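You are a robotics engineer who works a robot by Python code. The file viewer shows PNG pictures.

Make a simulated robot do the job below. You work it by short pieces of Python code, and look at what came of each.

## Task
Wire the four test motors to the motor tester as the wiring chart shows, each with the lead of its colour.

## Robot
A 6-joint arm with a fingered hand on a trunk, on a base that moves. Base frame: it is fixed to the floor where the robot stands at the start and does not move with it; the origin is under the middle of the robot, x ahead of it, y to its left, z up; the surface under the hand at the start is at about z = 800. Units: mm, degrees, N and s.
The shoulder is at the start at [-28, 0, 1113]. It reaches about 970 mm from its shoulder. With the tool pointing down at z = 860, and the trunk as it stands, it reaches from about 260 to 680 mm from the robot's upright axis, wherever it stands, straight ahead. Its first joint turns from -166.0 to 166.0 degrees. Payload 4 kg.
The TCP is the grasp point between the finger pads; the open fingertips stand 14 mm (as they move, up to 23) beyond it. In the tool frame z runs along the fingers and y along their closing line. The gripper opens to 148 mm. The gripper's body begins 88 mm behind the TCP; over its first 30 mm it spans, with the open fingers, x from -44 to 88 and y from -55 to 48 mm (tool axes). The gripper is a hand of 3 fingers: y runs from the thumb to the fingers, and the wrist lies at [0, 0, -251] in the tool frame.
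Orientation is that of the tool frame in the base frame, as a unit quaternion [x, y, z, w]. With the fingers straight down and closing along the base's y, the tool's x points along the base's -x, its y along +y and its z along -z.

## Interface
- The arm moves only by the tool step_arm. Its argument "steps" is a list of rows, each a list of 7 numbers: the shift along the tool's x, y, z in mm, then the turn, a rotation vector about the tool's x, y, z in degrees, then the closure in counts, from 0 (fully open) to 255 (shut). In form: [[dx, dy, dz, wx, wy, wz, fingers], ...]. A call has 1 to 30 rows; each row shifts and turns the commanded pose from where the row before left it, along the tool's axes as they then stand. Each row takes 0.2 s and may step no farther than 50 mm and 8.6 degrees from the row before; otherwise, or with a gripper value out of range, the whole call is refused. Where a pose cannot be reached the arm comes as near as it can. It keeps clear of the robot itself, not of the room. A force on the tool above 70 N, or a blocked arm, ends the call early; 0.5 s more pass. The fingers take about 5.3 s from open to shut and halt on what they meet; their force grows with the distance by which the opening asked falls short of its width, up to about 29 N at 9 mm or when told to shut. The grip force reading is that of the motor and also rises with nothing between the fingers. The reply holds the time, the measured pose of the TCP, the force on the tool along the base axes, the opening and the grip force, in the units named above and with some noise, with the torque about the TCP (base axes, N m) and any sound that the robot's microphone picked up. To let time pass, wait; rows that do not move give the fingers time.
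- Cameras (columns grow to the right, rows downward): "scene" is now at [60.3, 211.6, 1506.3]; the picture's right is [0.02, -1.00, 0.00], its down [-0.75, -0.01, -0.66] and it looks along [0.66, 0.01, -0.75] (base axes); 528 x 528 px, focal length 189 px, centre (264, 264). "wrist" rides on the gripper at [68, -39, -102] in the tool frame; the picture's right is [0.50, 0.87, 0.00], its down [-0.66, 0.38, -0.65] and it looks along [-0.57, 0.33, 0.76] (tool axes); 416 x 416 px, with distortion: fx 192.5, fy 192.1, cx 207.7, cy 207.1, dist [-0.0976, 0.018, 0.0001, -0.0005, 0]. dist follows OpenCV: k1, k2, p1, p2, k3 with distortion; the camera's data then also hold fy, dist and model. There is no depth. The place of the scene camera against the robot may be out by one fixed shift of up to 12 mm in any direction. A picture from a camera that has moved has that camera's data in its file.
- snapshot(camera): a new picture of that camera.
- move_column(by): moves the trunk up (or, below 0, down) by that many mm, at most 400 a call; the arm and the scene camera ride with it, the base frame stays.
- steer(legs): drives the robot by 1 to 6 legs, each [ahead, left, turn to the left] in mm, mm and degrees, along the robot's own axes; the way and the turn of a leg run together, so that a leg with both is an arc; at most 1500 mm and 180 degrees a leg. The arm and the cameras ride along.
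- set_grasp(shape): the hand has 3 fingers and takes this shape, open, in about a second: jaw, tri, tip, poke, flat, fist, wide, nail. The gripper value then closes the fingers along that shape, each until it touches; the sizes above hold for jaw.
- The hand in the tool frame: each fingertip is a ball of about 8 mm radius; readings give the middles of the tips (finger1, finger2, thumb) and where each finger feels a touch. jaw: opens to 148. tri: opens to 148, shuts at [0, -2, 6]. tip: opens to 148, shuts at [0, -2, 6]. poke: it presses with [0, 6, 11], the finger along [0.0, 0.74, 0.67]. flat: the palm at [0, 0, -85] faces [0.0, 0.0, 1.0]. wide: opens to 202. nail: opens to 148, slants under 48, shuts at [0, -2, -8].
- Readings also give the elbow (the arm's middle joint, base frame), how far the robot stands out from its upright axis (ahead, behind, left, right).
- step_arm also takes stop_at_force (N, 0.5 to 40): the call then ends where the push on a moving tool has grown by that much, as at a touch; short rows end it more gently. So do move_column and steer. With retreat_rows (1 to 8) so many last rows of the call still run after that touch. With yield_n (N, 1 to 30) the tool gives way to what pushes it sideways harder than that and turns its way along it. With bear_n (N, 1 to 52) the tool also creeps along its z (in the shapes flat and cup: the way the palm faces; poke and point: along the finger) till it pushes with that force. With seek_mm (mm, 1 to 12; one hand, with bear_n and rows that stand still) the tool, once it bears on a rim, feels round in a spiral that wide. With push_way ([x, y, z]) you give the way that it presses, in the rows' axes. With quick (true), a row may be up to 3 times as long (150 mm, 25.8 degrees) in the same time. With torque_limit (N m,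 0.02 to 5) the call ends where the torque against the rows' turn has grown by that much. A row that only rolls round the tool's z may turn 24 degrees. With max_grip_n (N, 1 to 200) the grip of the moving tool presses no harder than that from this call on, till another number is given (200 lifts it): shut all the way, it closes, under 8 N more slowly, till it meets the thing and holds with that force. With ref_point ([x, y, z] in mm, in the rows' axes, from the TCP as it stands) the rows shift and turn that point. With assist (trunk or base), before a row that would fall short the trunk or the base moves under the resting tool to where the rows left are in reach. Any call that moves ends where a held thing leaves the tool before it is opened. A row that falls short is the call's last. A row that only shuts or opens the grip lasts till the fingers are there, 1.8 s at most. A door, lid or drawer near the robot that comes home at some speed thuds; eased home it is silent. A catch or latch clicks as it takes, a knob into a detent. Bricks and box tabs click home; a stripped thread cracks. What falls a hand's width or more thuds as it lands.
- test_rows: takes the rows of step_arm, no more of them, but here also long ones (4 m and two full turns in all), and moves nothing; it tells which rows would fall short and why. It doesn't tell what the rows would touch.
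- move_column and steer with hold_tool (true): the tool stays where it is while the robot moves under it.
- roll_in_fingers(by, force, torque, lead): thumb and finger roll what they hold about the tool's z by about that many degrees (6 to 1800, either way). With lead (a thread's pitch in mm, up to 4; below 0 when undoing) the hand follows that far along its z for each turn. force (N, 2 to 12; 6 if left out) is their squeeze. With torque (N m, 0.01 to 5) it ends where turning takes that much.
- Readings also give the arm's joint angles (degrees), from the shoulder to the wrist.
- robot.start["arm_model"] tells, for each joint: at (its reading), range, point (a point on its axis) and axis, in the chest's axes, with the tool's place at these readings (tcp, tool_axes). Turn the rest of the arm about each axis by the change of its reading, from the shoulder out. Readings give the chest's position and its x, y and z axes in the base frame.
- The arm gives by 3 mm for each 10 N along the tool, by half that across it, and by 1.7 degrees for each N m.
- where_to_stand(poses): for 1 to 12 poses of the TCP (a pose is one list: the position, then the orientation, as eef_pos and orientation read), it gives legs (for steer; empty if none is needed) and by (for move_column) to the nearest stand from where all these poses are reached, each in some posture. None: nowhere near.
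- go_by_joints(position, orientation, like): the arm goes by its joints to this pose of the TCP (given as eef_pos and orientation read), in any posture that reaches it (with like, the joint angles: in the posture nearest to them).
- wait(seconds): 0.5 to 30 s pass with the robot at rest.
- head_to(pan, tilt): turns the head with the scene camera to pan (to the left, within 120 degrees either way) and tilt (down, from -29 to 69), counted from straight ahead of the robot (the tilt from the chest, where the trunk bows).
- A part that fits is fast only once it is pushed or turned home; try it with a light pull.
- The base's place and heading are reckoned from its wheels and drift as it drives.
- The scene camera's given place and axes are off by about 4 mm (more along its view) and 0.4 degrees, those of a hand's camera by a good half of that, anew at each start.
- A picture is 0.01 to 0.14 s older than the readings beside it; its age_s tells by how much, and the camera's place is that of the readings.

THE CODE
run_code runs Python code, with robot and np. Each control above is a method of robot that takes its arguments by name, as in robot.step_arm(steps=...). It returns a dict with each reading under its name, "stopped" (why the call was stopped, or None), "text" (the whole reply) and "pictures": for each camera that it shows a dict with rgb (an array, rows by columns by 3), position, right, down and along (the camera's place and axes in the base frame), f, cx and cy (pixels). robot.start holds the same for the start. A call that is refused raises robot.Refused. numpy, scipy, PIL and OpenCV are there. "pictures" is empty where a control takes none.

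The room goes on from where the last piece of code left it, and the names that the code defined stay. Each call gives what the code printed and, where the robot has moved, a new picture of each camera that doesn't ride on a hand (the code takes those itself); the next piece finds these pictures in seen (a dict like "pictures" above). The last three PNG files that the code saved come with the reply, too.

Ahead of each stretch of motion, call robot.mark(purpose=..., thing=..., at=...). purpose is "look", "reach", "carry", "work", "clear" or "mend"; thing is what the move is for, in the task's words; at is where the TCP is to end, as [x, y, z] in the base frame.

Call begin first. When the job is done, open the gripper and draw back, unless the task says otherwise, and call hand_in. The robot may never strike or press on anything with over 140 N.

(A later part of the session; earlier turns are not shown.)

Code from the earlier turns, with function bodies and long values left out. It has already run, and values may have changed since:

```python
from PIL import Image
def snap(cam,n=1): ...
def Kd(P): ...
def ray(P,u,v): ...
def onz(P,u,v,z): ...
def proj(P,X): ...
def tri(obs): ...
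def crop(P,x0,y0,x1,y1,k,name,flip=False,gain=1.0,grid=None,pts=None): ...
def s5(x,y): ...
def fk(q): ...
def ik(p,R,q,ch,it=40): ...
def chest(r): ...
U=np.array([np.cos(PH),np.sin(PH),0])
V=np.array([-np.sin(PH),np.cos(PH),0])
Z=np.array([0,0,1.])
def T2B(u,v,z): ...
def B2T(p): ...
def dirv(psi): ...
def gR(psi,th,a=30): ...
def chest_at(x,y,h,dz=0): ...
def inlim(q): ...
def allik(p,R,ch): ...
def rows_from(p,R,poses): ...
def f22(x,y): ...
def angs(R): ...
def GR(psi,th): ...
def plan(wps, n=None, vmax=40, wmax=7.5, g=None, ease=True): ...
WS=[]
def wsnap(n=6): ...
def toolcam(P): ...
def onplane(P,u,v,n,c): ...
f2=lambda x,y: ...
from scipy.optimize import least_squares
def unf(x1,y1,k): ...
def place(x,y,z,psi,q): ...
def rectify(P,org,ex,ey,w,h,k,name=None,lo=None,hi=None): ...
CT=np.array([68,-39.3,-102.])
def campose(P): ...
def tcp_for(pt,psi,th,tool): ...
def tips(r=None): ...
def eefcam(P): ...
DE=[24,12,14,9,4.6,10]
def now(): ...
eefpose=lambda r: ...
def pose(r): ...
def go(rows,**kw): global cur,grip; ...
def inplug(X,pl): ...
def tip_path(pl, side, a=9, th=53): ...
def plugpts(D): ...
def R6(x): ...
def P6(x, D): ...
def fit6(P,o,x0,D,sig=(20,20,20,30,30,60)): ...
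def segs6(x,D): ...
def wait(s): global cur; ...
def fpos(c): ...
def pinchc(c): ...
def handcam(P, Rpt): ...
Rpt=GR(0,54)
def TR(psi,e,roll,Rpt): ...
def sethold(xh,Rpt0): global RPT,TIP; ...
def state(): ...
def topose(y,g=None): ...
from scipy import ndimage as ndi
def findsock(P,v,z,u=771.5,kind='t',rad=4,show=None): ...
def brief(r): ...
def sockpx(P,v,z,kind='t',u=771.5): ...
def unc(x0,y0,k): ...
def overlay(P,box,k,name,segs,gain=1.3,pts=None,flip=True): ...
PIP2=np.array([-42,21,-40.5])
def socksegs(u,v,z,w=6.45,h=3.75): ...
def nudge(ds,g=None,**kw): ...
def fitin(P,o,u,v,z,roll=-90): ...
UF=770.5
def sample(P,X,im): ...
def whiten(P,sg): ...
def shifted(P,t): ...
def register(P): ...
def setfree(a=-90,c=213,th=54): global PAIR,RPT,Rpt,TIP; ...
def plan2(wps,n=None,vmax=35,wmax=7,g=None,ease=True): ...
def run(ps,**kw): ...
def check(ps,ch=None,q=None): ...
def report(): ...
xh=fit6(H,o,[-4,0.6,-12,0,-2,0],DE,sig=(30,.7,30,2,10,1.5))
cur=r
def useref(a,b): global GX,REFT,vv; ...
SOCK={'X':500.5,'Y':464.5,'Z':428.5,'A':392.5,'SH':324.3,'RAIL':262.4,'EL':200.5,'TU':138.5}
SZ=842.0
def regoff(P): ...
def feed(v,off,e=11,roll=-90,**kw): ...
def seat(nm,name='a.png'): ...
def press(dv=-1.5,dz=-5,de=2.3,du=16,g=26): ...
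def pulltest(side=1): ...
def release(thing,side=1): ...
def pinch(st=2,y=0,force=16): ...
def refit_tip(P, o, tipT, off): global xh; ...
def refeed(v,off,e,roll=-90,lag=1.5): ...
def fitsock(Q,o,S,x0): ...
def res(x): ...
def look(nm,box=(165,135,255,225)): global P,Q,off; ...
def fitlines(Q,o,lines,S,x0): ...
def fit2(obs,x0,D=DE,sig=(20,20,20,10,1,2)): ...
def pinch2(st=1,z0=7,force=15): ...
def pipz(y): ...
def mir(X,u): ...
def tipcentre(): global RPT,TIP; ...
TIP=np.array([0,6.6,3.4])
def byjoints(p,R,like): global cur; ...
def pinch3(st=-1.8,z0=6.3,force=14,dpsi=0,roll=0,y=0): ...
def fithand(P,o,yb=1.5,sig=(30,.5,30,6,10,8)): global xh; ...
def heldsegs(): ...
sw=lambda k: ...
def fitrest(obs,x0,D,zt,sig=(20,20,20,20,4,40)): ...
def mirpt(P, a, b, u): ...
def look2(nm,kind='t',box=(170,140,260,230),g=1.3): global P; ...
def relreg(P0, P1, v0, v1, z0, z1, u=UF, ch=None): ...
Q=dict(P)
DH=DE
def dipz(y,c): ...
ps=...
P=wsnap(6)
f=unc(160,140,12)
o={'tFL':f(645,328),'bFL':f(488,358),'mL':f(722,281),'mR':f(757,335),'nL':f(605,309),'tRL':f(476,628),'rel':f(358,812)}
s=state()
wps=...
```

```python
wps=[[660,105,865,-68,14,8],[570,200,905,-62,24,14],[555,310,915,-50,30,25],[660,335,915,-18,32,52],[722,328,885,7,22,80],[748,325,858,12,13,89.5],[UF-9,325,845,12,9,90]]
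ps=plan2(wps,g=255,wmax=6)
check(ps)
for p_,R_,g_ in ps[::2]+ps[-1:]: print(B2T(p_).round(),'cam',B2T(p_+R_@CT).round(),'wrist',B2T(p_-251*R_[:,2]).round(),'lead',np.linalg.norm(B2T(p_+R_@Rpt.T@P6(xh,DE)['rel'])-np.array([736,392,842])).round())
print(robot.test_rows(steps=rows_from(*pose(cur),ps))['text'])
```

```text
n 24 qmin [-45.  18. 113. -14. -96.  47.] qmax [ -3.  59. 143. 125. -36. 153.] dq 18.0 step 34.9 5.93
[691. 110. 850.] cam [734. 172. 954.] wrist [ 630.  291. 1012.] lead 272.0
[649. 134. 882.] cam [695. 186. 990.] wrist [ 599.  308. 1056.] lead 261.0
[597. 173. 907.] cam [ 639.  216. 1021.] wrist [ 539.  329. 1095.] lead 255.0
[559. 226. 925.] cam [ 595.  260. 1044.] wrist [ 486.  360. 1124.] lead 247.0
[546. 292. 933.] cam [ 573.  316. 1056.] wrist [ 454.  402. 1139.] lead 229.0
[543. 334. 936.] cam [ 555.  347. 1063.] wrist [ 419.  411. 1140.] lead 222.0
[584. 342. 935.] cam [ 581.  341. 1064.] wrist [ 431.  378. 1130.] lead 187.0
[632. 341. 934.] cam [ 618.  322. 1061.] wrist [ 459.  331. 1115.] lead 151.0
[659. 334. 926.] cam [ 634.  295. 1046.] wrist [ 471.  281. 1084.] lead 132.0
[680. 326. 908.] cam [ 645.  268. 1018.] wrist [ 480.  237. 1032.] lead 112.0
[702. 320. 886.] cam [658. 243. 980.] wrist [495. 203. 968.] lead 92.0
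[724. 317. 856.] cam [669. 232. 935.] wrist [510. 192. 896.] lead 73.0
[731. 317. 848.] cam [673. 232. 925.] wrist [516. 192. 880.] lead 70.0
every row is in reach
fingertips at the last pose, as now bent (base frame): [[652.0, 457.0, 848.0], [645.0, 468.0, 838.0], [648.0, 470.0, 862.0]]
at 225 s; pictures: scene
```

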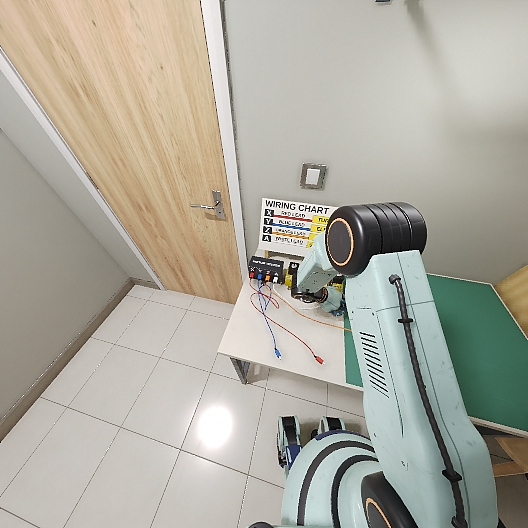

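```python
wps[-1]=[UF-9,325,845.5,12,10,90];ps=plan2(wps,g=255,wmax=5.5);check(ps);run(ps)
P=wsnap(8);v_,z_,c_=findsock(P,SOCK['SH'],SZ,UF,'m',rad=6);print(v_,z_,c_);SR=np.array([UF,v_,z_])
overlay(P,(170,135,260,225),12,'a.png',heldsegs()+socksegs(*SR),flip=False,gain=1.0)
overlay(P,(0,0,416,416),2.5,'b.png',[],flip=False,gain=1.1)
print(cur['fingertips'],cur.get('touch'))
```

```text
n 25 qmin [-45.  18. 113. -14. -95.  47.] qmax [ -3.  58. 143. 125. -36. 153.] dq 17.0 step 34.9 5.44
t 230.1 state [759.83 325.59 844.97  11.82   9.8   90.28] F [ 0.12  0.08 -0.3 ] M [-0.02  0.    0.  ] gap 20.2 15.6 stop None []
325.425 840.0 0.8571259
[[6.0, 3.2, 1.0], [-11.5, 4.9, 2.4], [0.7, -14.2, 3.9]] [[0.9, 2.0, 6.5], [-7.6, 1.2, 2.9], [-1.7, -9.5, 2.3]]
at 230 s; pictures: scene, a.png, b.png
```

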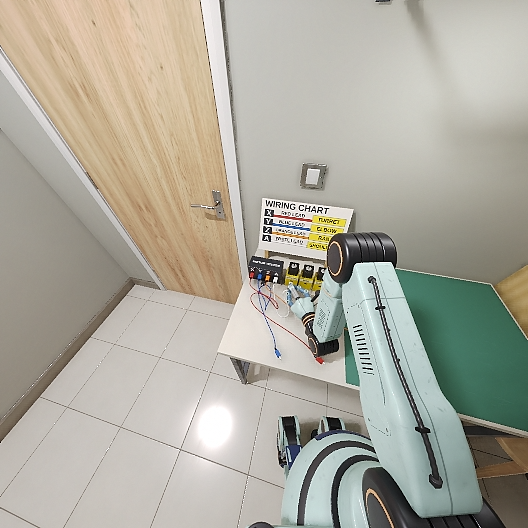

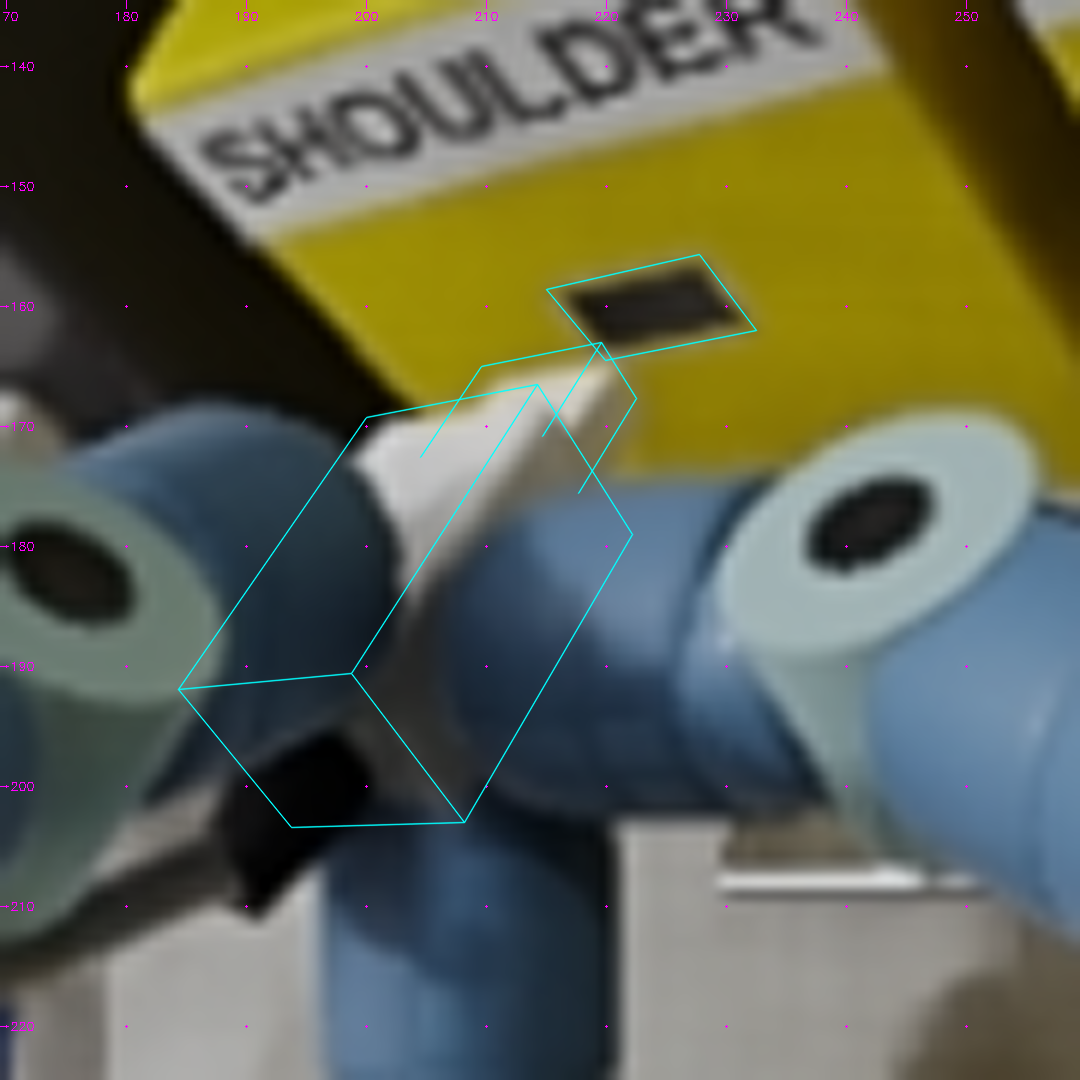

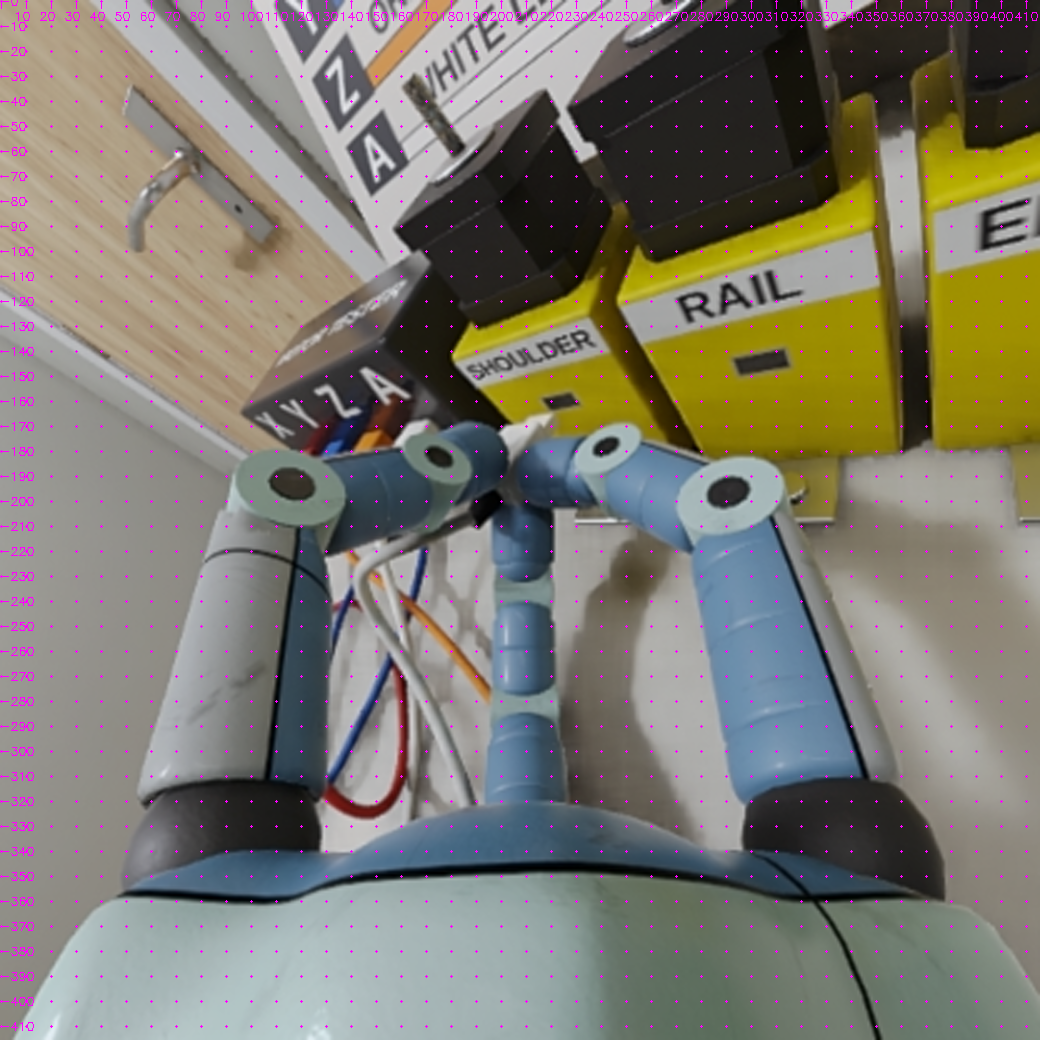

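```python
def motorreg(P,nm,nx,pitch=62.):
    out=[]
    for u in (UF-2,UF+2):
        a=findsock(P,SOCK[nm],SZ-1,u,'m',rad=7);b=findsock(P,SOCK[nx],SZ-1,u,'m',rad=7);out.append([u,a[0],a[1],b[0],b[1],a[2],b[2]])
    o=np.array(out);d=abs(o[:,1]-o[:,3]);t=(pitch-d[0])/(d[1]-d[0]);r=o[0]+(o[1]-o[0])*t;print('motorreg',r,d);return r[:3]
SR=motorreg(P,'SH','RAIL')
g=unc(0,0,2.5);print('base edge z',[B2T(onplane(P,*g(*q),U,SR[0])).round(1) for q in[(830,459),(897,454),(937,452)]])
f=unc(170,135,12)
o={'tFL':f(533,405),'bFL':f(375,422),'mL':f(612,359),'mR':f(648,412),'nL':f(493,381),'rel':f(228,878)}
fithand(P,o);s=state();p,R=pose(cur);rr=B2T(ray(P,*proj(P,p+R@TIP)[0]));print(s,s[:3]-SR,rr)
overlay(P,(190,145,245,200),19,'a.png',heldsegs()+socksegs(*SR),flip=False,gain=1.3)
crop(P,190,145,245,200,19,'b.png',gain=1.6)
```

```text
motorreg [771.13 325.97 839.45 263.97 838.83   0.86   0.95] [60.28 62.9 ]
base edge z [array([771.1, 254.2, 797.5]), array([771.1, 237.4, 797.6]), array([771.1, 228.3, 797.2])]
fit [-3.68  2.17 -7.58 -2.84  5.61 -1.56] sd [0.46 0.45 0.75 0.54 0.73 1.35] maxres 0.9903637328052071
tips [[4.8, 0.2, 4.9], [-2.5, -10.0, -7.5], [-0.7, 12.6, -7.5]] touch [[6.3, -1.3, -2.4], [-1.2, -4.8, -6.5], [-1.8, 7.4, -6.4]]
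[759.22 325.24 843.99  11.4   12.49  89.41] [-11.91  -0.73   4.54] [ 0.57  0.62 -0.54]
at 230 s; pictures: a.png, b.png
```

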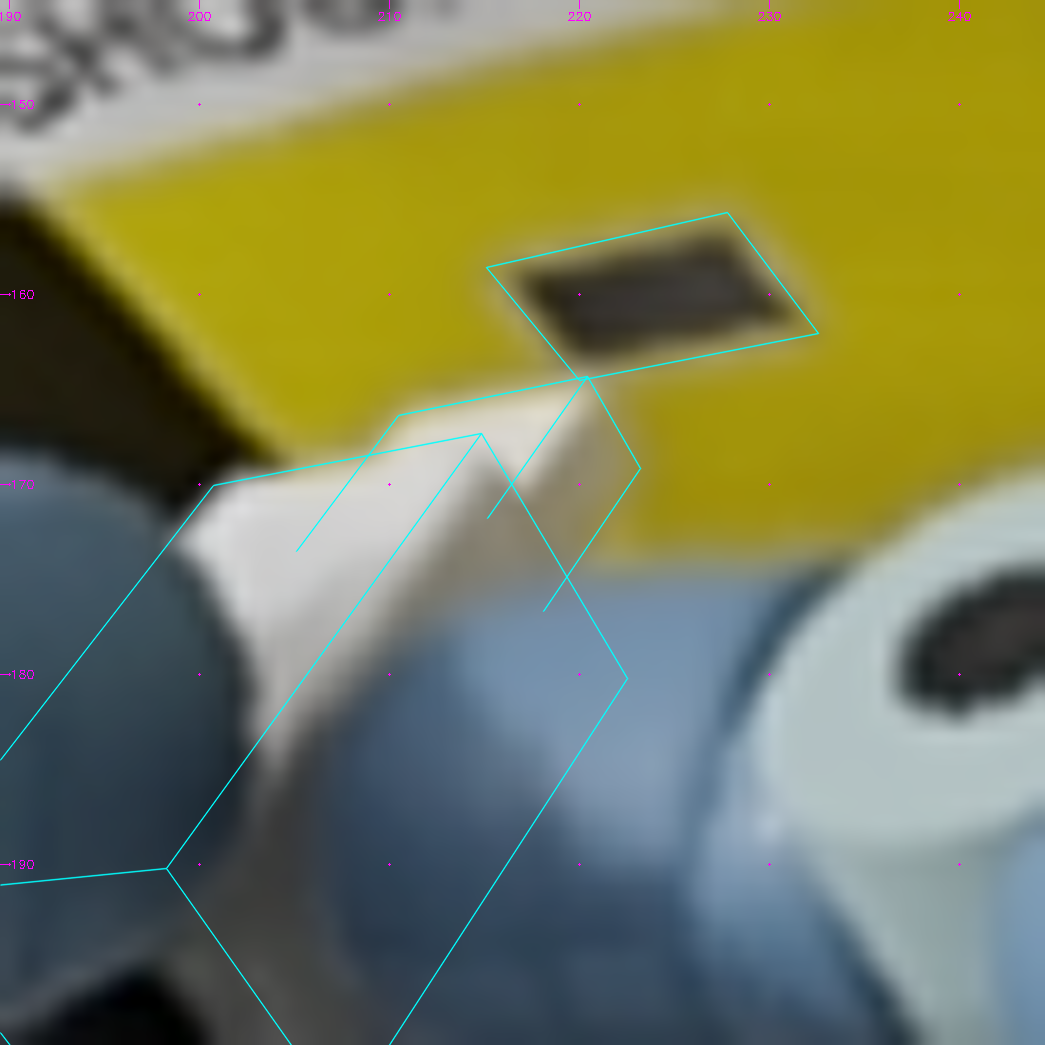

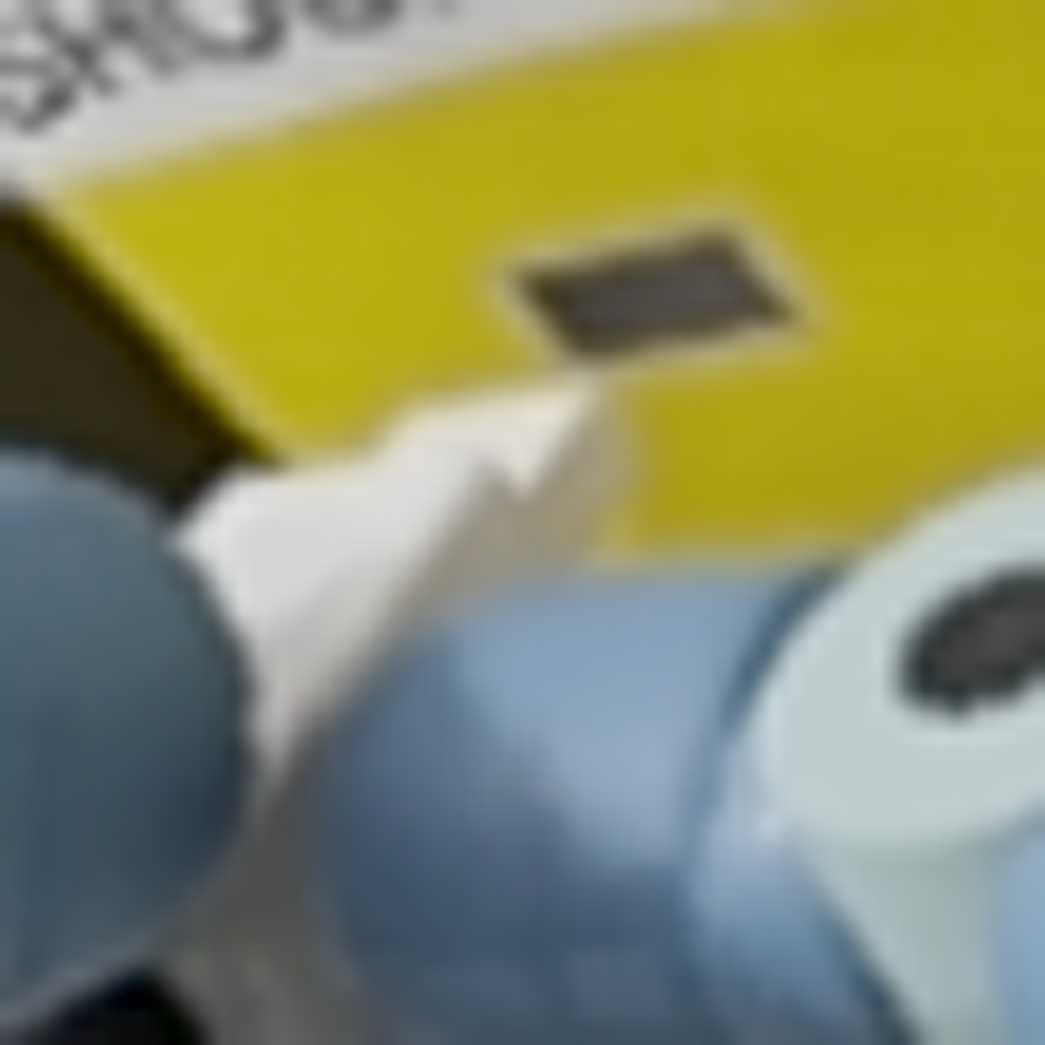

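```python
f=unc(165,135,12)
W=WS[87];print('flat X',findsock(W,SOCK['X'],SZ,UF),[B2T(onplane(W,*f(*q),U,UF)).round(1) for q in[(137,210),(262,383)]])
W=WS[77];print('left X',findsock(W,SOCK['X'],SZ,UF),[B2T(onplane(W,*f(*q),U,UF)).round(1) for q in[(100,660),(330,662)]])
W=WS[81];f=unc(215,255,10);print('SH',findsock(W,SOCK['SH'],SZ,UF,'m'),[B2T(onplane(W,*f(*q),U,UF)).round(1) for q in[(187,232),(148,520),(560,372),(503,728)]])
g=unc(0,0,2.5);print('top',[B2T(onplane(P,*g(*q),U,SR[0])).round(1) for q in[(620,297),(868,226),(455,357),(588,310)]])
# fingertip outlines against the readings
p,R=pose(cur);sgs=[]
for t in cur['fingertips']:
    c=p+R@t;n=c-P['position'];n/=np.linalg.norm(n);a=np.cross(n,Z);a/=np.linalg.norm(a);b=np.cross(n,a)
    C=[c+8*(a*np.cos(k)+b*np.sin(k)) for k in np.linspace(0,2*np.pi,25)];sgs+=list(zip(C,C[1:]))
overlay(P,(170,150,250,230),12,'a.png',sgs,flip=False,gain=1.6)
W=WS[82];p,R=pose(W['r']);sgs=[]
for t in W['r']['fingertips']:
    c=p+R@t;n=c-W['position'];n/=np.linalg.norm(n);a=np.cross(n,Z);a/=np.linalg.norm(a);b=np.cross(n,a)
    C=[c+8*(a*np.cos(k)+b*np.sin(k)) for k in np.linspace(0,2*np.pi,25)];sgs+=list(zip(C,C[1:]))
overlay(W,(165,150,255,230),12,'b.png',sgs,flip=False,gain=1.2)
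```

```text
flat X (np.float64(502.75), np.float64(843.75), np.float32(0.53281665)) [array([770.5, 521.5, 805.8]), array([770.5, 505.2, 805.7])]
left X (np.float64(500.125), np.float64(841.625), np.float32(0.69599754)) [array([770.5, 500.6, 802.9]), array([770.5, 479.4, 803.1])]
SH (np.float64(326.175), np.float64(843.125), np.float32(0.88727015)) [array([770.5, 352. , 803.3]), array([770.5, 302.7, 803.7]), array([770.5, 353.6, 870.4]), array([770.5, 300.1, 870.3])]
top [array([771.1, 289. , 868.1]), array([771.1, 237.7, 866.4]), array([771.1, 350.2, 867.6]), array([771.1, 298.6, 867.6])]
at 230 s; pictures: a.png, b.png
```

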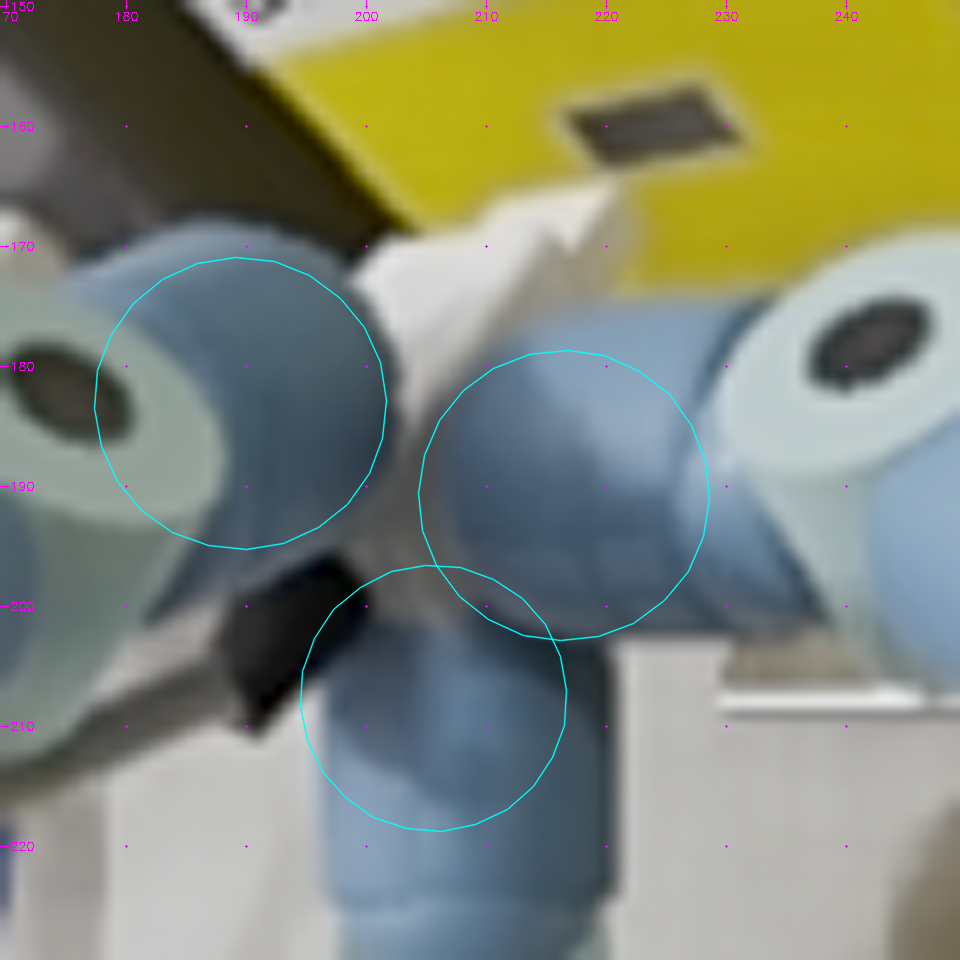

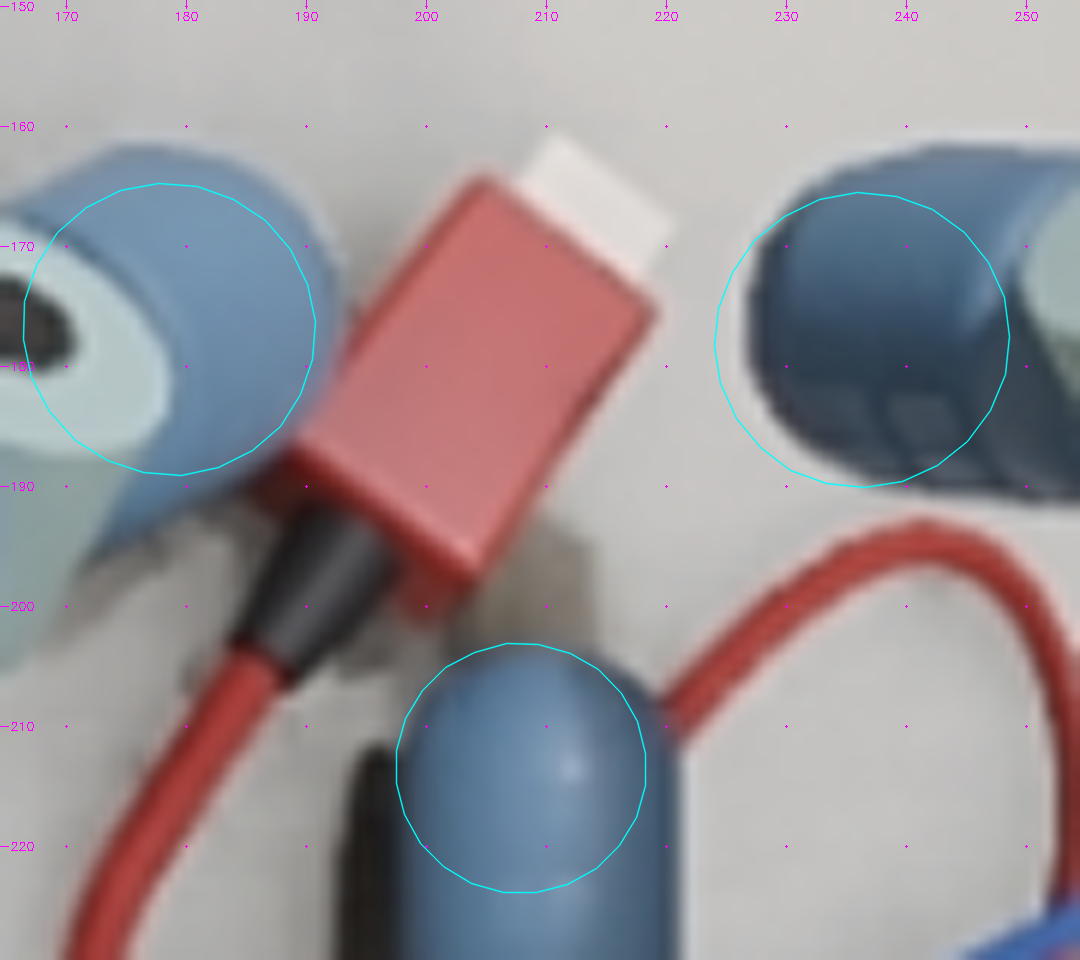

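```python
def feed2(rel,ang=(0,0,0),f=4):
    d=-np.array(rel,float);a=np.array(ang,float)
    return nudge([(d[0]*.3,d[1]*.5,d[2]*.5,*(a*.5)),(d[0]*.6,d[1]*.95,d[2]*.93,*a),(d[0]-1.5,d[1],d[2],*a),(d[0]+.5,d[1],d[2],*a),(d[0]+2.5,d[1],d[2]-.2,*a),(d[0]+4,d[1],d[2]-.5,*a),(d[0]+5.5,d[1],d[2]-.8,*a)],stop_at_force=f)
r=feed2((-11.5,-.25,4.1),(.5,-.5,.5))
def look3(nm,nx):
    global P,SR
    P=wsnap(6);SR=motorreg(P,nm,nx) if nx else np.array([SR[0],*findsock(P,SOCK[nm],SZ-1,SR[0],'m',rad=6)[:2]])
def look4(nx,dv=62.,g=1.2):
    # the slot in use is hidden, so take it from its free neighbour
    global P,SR
    P=wsnap(6);b=findsock(P,SOCK[nx],SZ-1,SR[0],'m',rad=8);SR=np.array([SR[0],b[0]+dv,b[1]+.6])
    overlay(P,(170,140,260,230),12,'a.png',segs6([*T2B(*(SR-[24,0,0])),12,0,90],DE)[:9]+socksegs(*SR),flip=False,gain=g)
    p,R=pose(cur);print('SR',SR,b[2],'state',state()[:3]-SR,'tips',[(B2T(t)-SR).round(1).tolist() for t in tips()],cur['fingertips'],cur.get('touch'),'pip',B2T(p+R@PIP2)-SR)
look4('RAIL')
```

```text
t 231.8 state [772.27 323.95 840.63  11.92  11.97  89.51] F [-1.43 -0.    0.1 ] M [-0.02  0.    0.01] gap 19.6 14.7 stop stopped in row 6: the force on the tool changed by as much as was asked; the commanded pose now lies on the row's line, as far along as the tool got []
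SR [771.13 324.02 840.98] 0.9547217 state [ 1.14 -0.07 -0.35] tips [[-24.4, -13.3, 3.3], [-30.9, -0.9, -5.1], [-26.5, -0.5, 16.4]] [[6.0, 3.2, 1.0], [-10.1, 4.8, 2.8], [0.7, -14.2, 3.9]] [[0.9, 4.0, 7.8], [-8.4, 1.1, 2.6], [-1.9, -9.5, 4.3]] pip [-82.27  -5.43 -27.24]
at 232 s; pictures: scene, a.png
```

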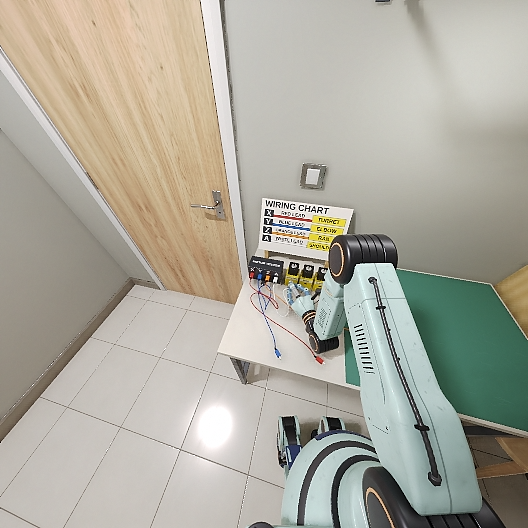

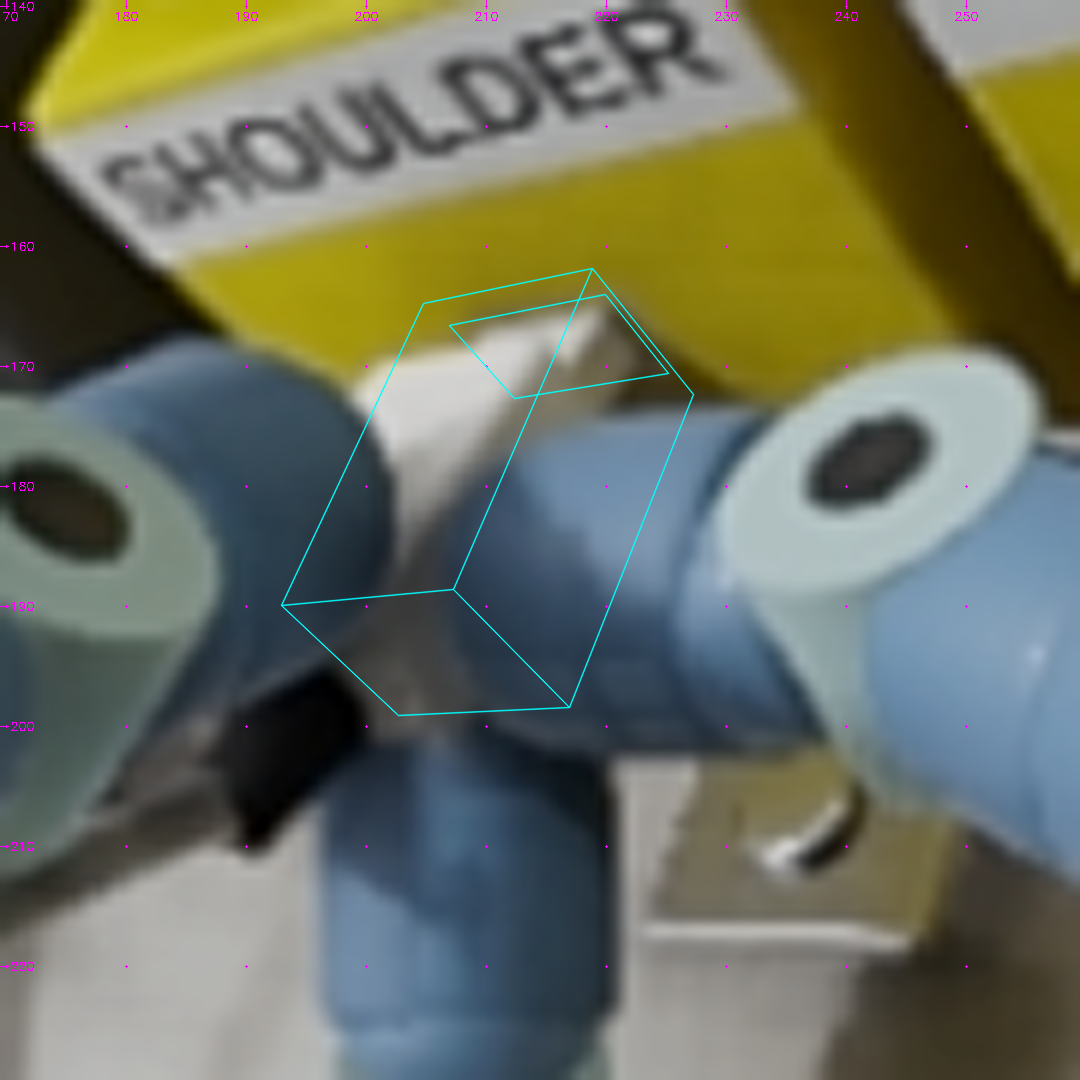

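```python
SR0=np.array([771.13,325.97,839.45]);Pref=WS[-2]
def relreg(P0,P1,v0,v1,z0,z1,u=UF):
    vs,zs=np.meshgrid(np.arange(v0,v1,.5),np.arange(z0,z1,.5));X=u*U+vs.reshape(-1,1)*V+zs.reshape(-1,1)*Z
    ims={id(P):P['rgb'].astype(float).mean(2) for P in(P0,P1)}
    def smp(P,t):
        Q=dict(P);Q['position']=P['position']+T2B(*t);uv=proj(Q,X)
        return ndi.map_coordinates(ims[id(P)],[uv[:,1],uv[:,0]],order=1).reshape(vs.shape)
    def nrm(a,sg): a=ndi.gaussian_filter(a,sg)-ndi.gaussian_filter(a,sg*4+4);return a/a.std()
    t=np.zeros(3);A=smp(P0,t)
    for sg in(4,2,1.2):
        ref=nrm(A,sg)
        res=lambda q:np.r_[(nrm(smp(P1,q-100),sg)-ref).ravel()/np.sqrt(ref.size)*30,(q-100)/3]
        s=least_squares(res,t+100,diff_step=1e-3);t=s.x-100
    print('relreg',t,'rms %.2f'%(np.linalg.norm(s.fun[:-3])/30));return t
def look5(new=True,g=1.2,box=(175,145,255,225)):
    global P,Q,SR
    if new: P=wsnap(6)
    t=relreg(Pref,P,SR0[1]+VR[0],SR0[1]+VR[1],SR0[2]+13,SR0[2]+29,SR0[0]);SR=SR0-t
    overlay(P,box,13,'a.png',segs6([*T2B(*(SR-[24,0,0])),12,0,RL],DH)[:9]+socksegs(*SR),flip=False,gain=g)
    p,R=pose(cur);print('state',state()[:3]-SR,'tips',[(B2T(t)-SR).round(1).tolist() for t in tips()],cur['fingertips'],cur.get('touch'),'pip',B2T(p+R@PIP2)-SR)
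VR=(-88,24);RL=90
look5(False)
ims=[]
for W in WS[-2:]:
    crop(W,200,153,230,183,18,'b.png',gain=1.3,grid=10);ims.append(np.array(Image.open('b.png')))
Image.fromarray(np.hstack(ims)).save('b.png')
```

```text
relreg [-1.32  1.35 -0.37] rms 0.12
state [-0.17 -0.66  0.8 ] tips [[-25.7, -13.9, 4.4], [-32.2, -1.5, -3.9], [-27.8, -1.1, 17.5]] [[6.0, 3.2, 1.0], [-10.1, 4.8, 2.8], [0.7, -14.2, 3.9]] [[0.9, 4.0, 7.8], [-8.4, 1.1, 2.6], [-1.9, -9.5, 4.3]] pip [-83.58  -6.02 -26.09]
at 232 s; pictures: a.png, b.png
```

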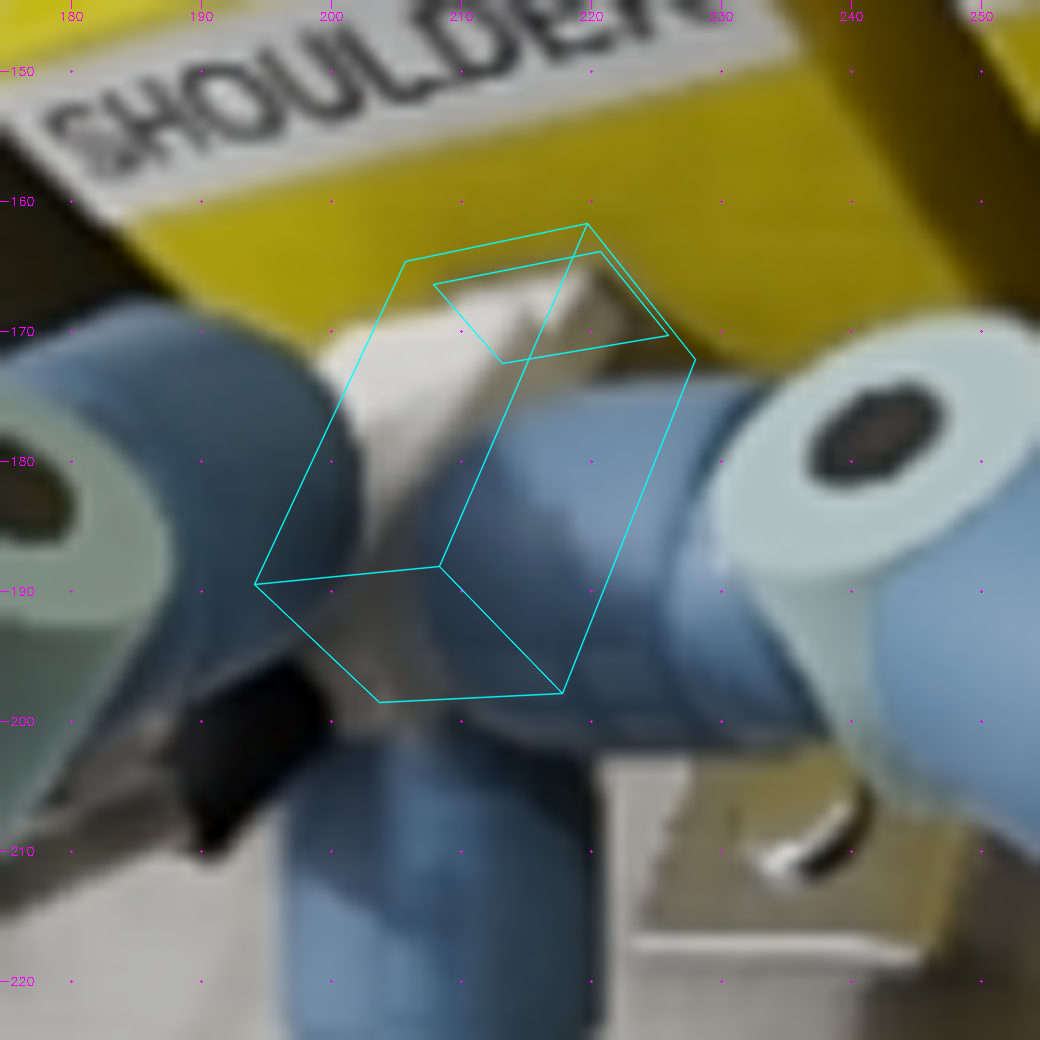

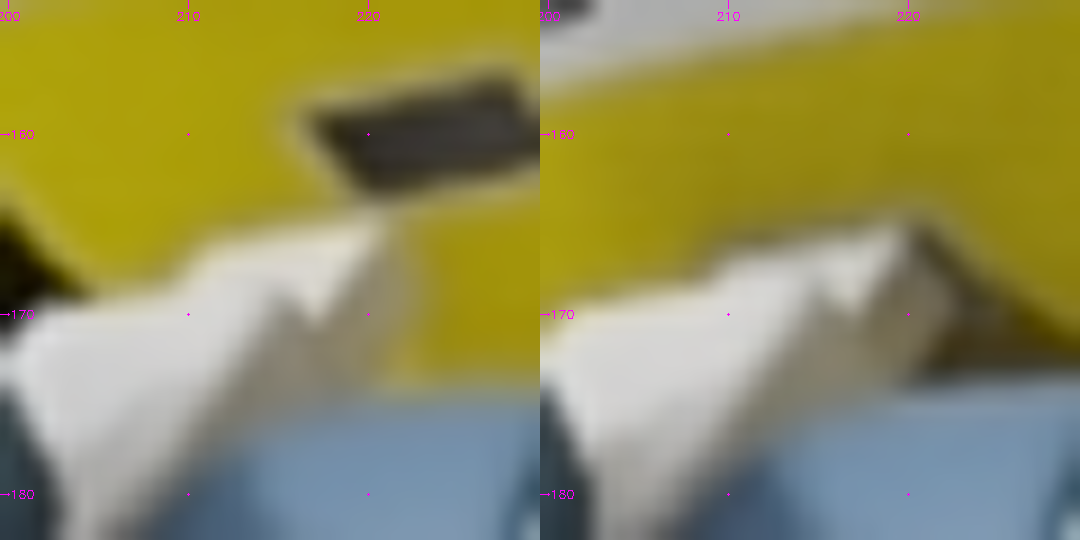

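```python
r=nudge([(1.2,0,-.2),(2.5,0,-.5),(3.7,0,-.8),(3.7,0,-.8),(3.7,0,-.8)]);look5()
ims=[]
for W in WS[-2:]:
    crop(W,200,153,230,183,18,'b.png',gain=1.3,grid=10);ims.append(np.array(Image.open('b.png')))
Image.fromarray(np.hstack(ims)).save('b.png')
```

```text
t 233.3 state [773.86 325.6  841.15  12.08  12.04  89.59] F [-6.04 -1.33  1.58] M [ 0.03 -0.06  0.02] gap 20.1 15.4 stop None []
relreg [-1.26 -0.11 -0.83] rms 0.13
state [ 1.47 -0.48  0.86] tips [[-24.0, -13.8, 4.5], [-30.7, -1.1, -4.4], [-26.2, -1.0, 17.6]] [[6.0, 3.2, 1.0], [-10.6, 5.2, 2.9], [0.7, -14.2, 3.9]] [[1.5, 4.0, 8.8], [-8.2, 0.6, 3.6], [-1.6, -9.6, 3.6]] pip [-81.96  -6.01 -25.94]
at 233 s; pictures: scene, a.png, b.png
```

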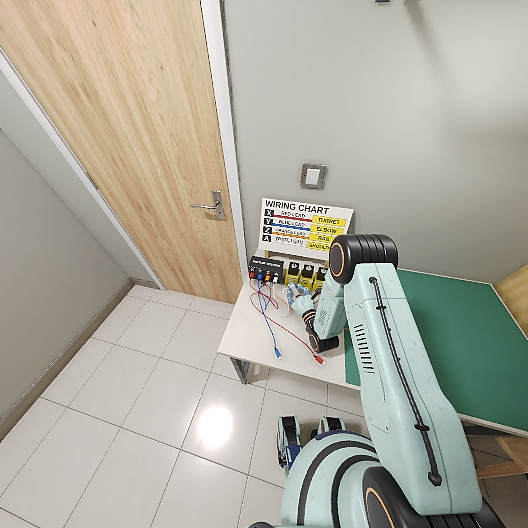

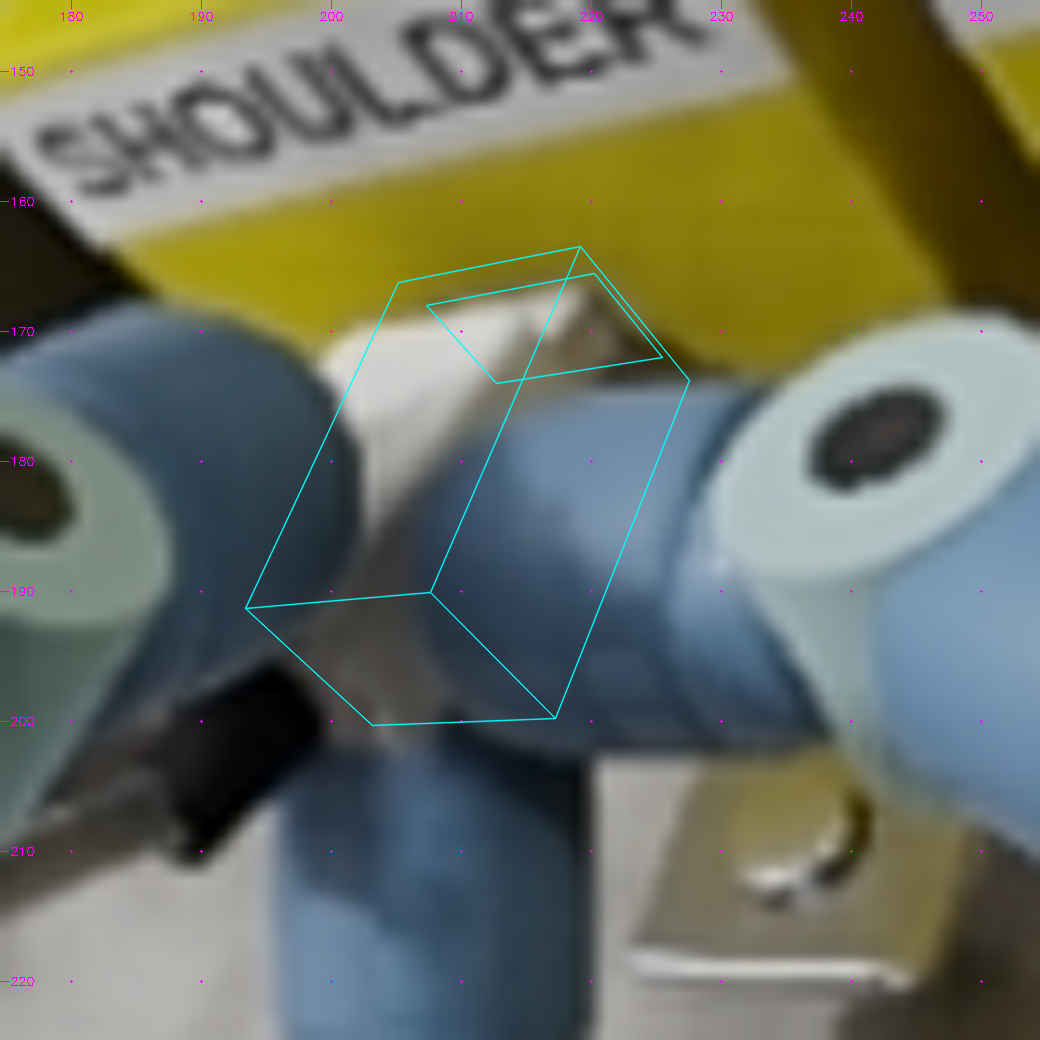

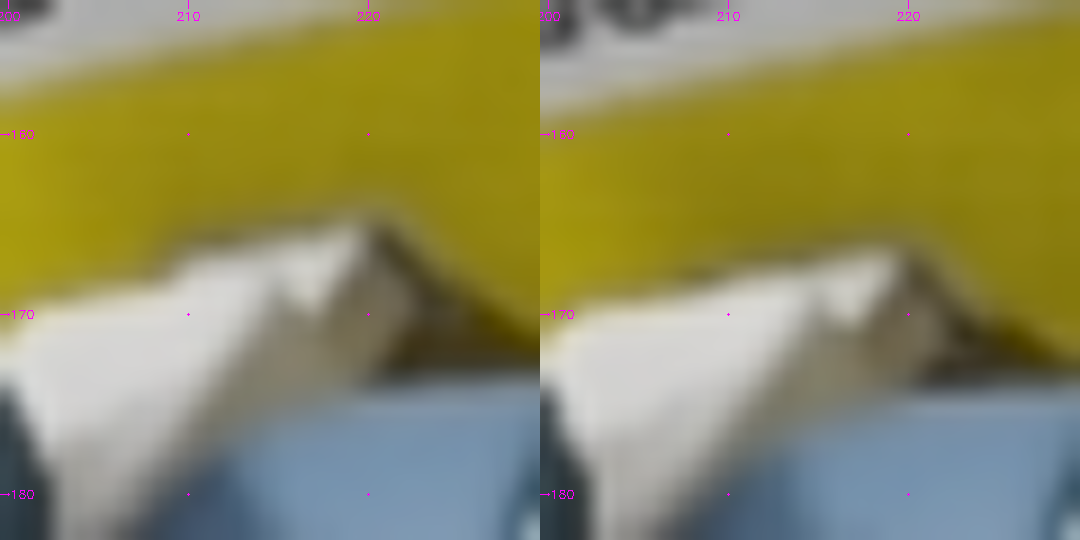

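```python
robot.mark(purpose='work',thing='white lead plug into the SHOULDER socket',at=(pose(cur)[0]+T2B(10,0,-6)).tolist())
tipcentre()
r=nudge([(-1.2,0,-.8,0,.2),(-1.8,0,-2.3,0,.8),(-1.8,0,-4,0,1.8),(-1.6,0,-5.5,0,2.8),(-1.4,0,-6,0,3),(-1.4,0,-6,0,3)],max_grip_n=6);look5(g=1.5)
```

```text
t 234.8 state [741.71 323.87 840.69   6.07  12.    90.17] F [-2.56 -0.48  1.3 ] M [ 0.02 -0.06  0.  ] gap 20.2 5.5 stop None []
relreg [ 0.71  1.   -0.31] rms 0.14
state [-28.7   -1.1    0.94] tips [[-22.3, -15.2, -2.3], [-31.2, -1.7, -11.4], [-26.3, -0.0, 13.5]] [[7.9, 4.6, 2.3], [-10.5, 6.8, 3.0], [0.3, -16.2, 3.9]] [None, [-9.0, 1.7, 1.9], [-1.9, -10.1, 5.3]] pip [-83.76  -5.47 -29.07]
at 235 s; pictures: scene, a.png
```

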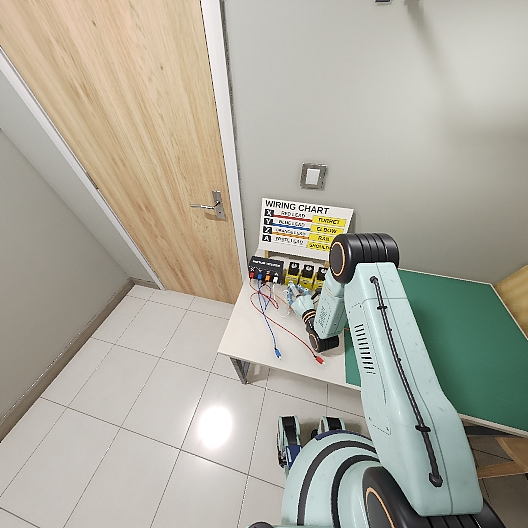

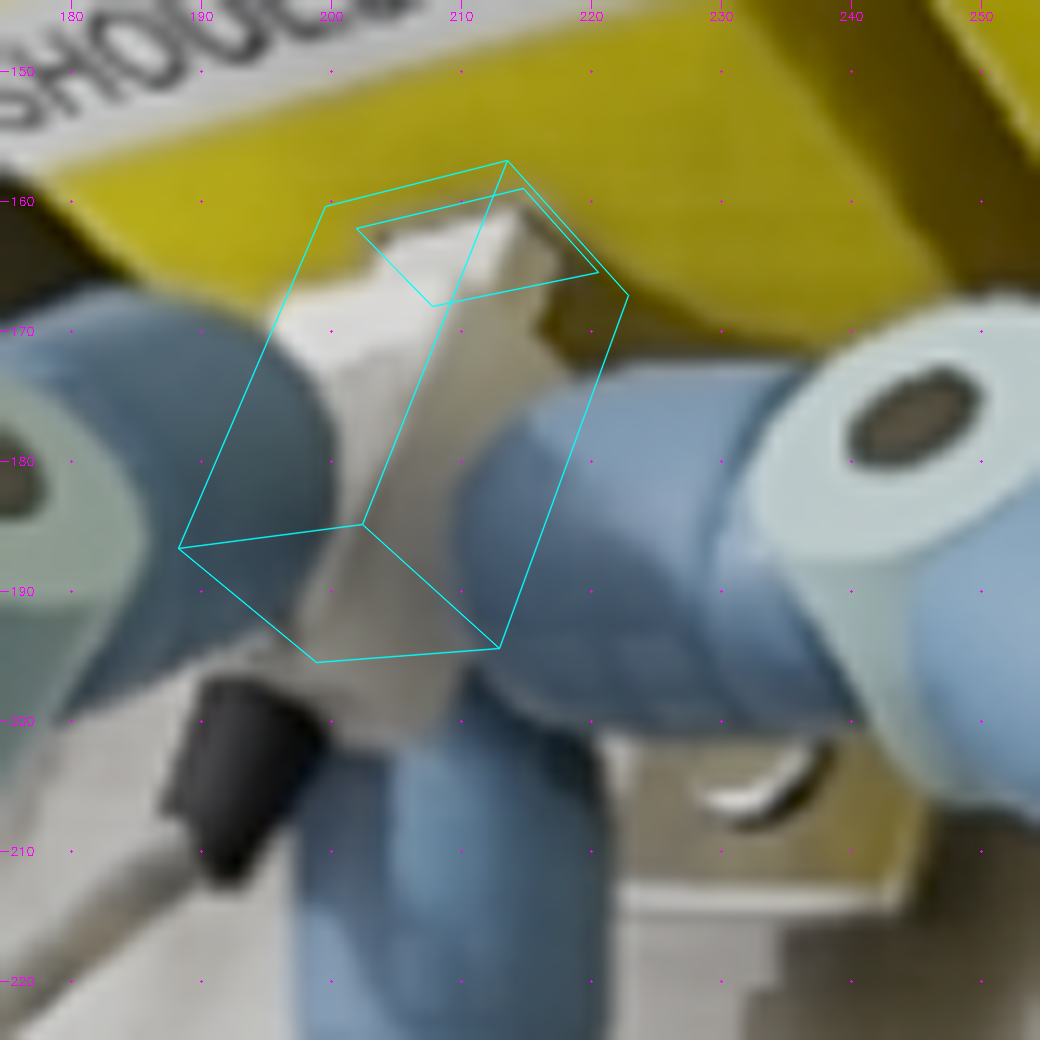

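```python
f=unc(175,145,13)
_=fitsock(P,{'bFL':f(270,303),'tRL':f(285,662),'tRR':f(425,748),'rel':f(195,850),'tFR':f(580,378)},SR,np.r_[T2B(*(SR+[-30,0,0])),12,0,90])
r=nudge([(.8,0,0),(2,0,-.2),(3.2,0,-.4),(4.4,0,-.6),(5.5,0,-.8),(5.5,0,-.8)],max_grip_n=26);look5(g=1.5)
```

```text
ang [ 7.02 -2.8  88.48] rear [-29.47   3.99  -1.53] tip [3.37 1.13 0.08] res 2.9571256947329516
t 236.3 state [745.12 322.53 841.3    6.1   11.94  90.15] F [-9.41 -4.34  3.7 ] M [ 0.07 -0.12  0.02] gap 20.4 25.8 stop None []
relreg [ 0.04  0.35 -1.32] rms 0.15
state [-25.97  -3.09   0.53] tips [[-25.0, -14.5, -1.3], [-28.8, -3.9, -11.1], [-24.5, -2.5, 10.8]] [[3.5, 1.9, -1.2], [-10.3, 6.2, 2.5], [-0.7, -14.0, 3.2]] [[0.9, 0.3, 6.9], [-8.2, 1.4, 1.6], [-1.8, -9.9, 4.3]] pip [-81.    -7.52 -29.52]
at 236 s; pictures: scene, a.png
```

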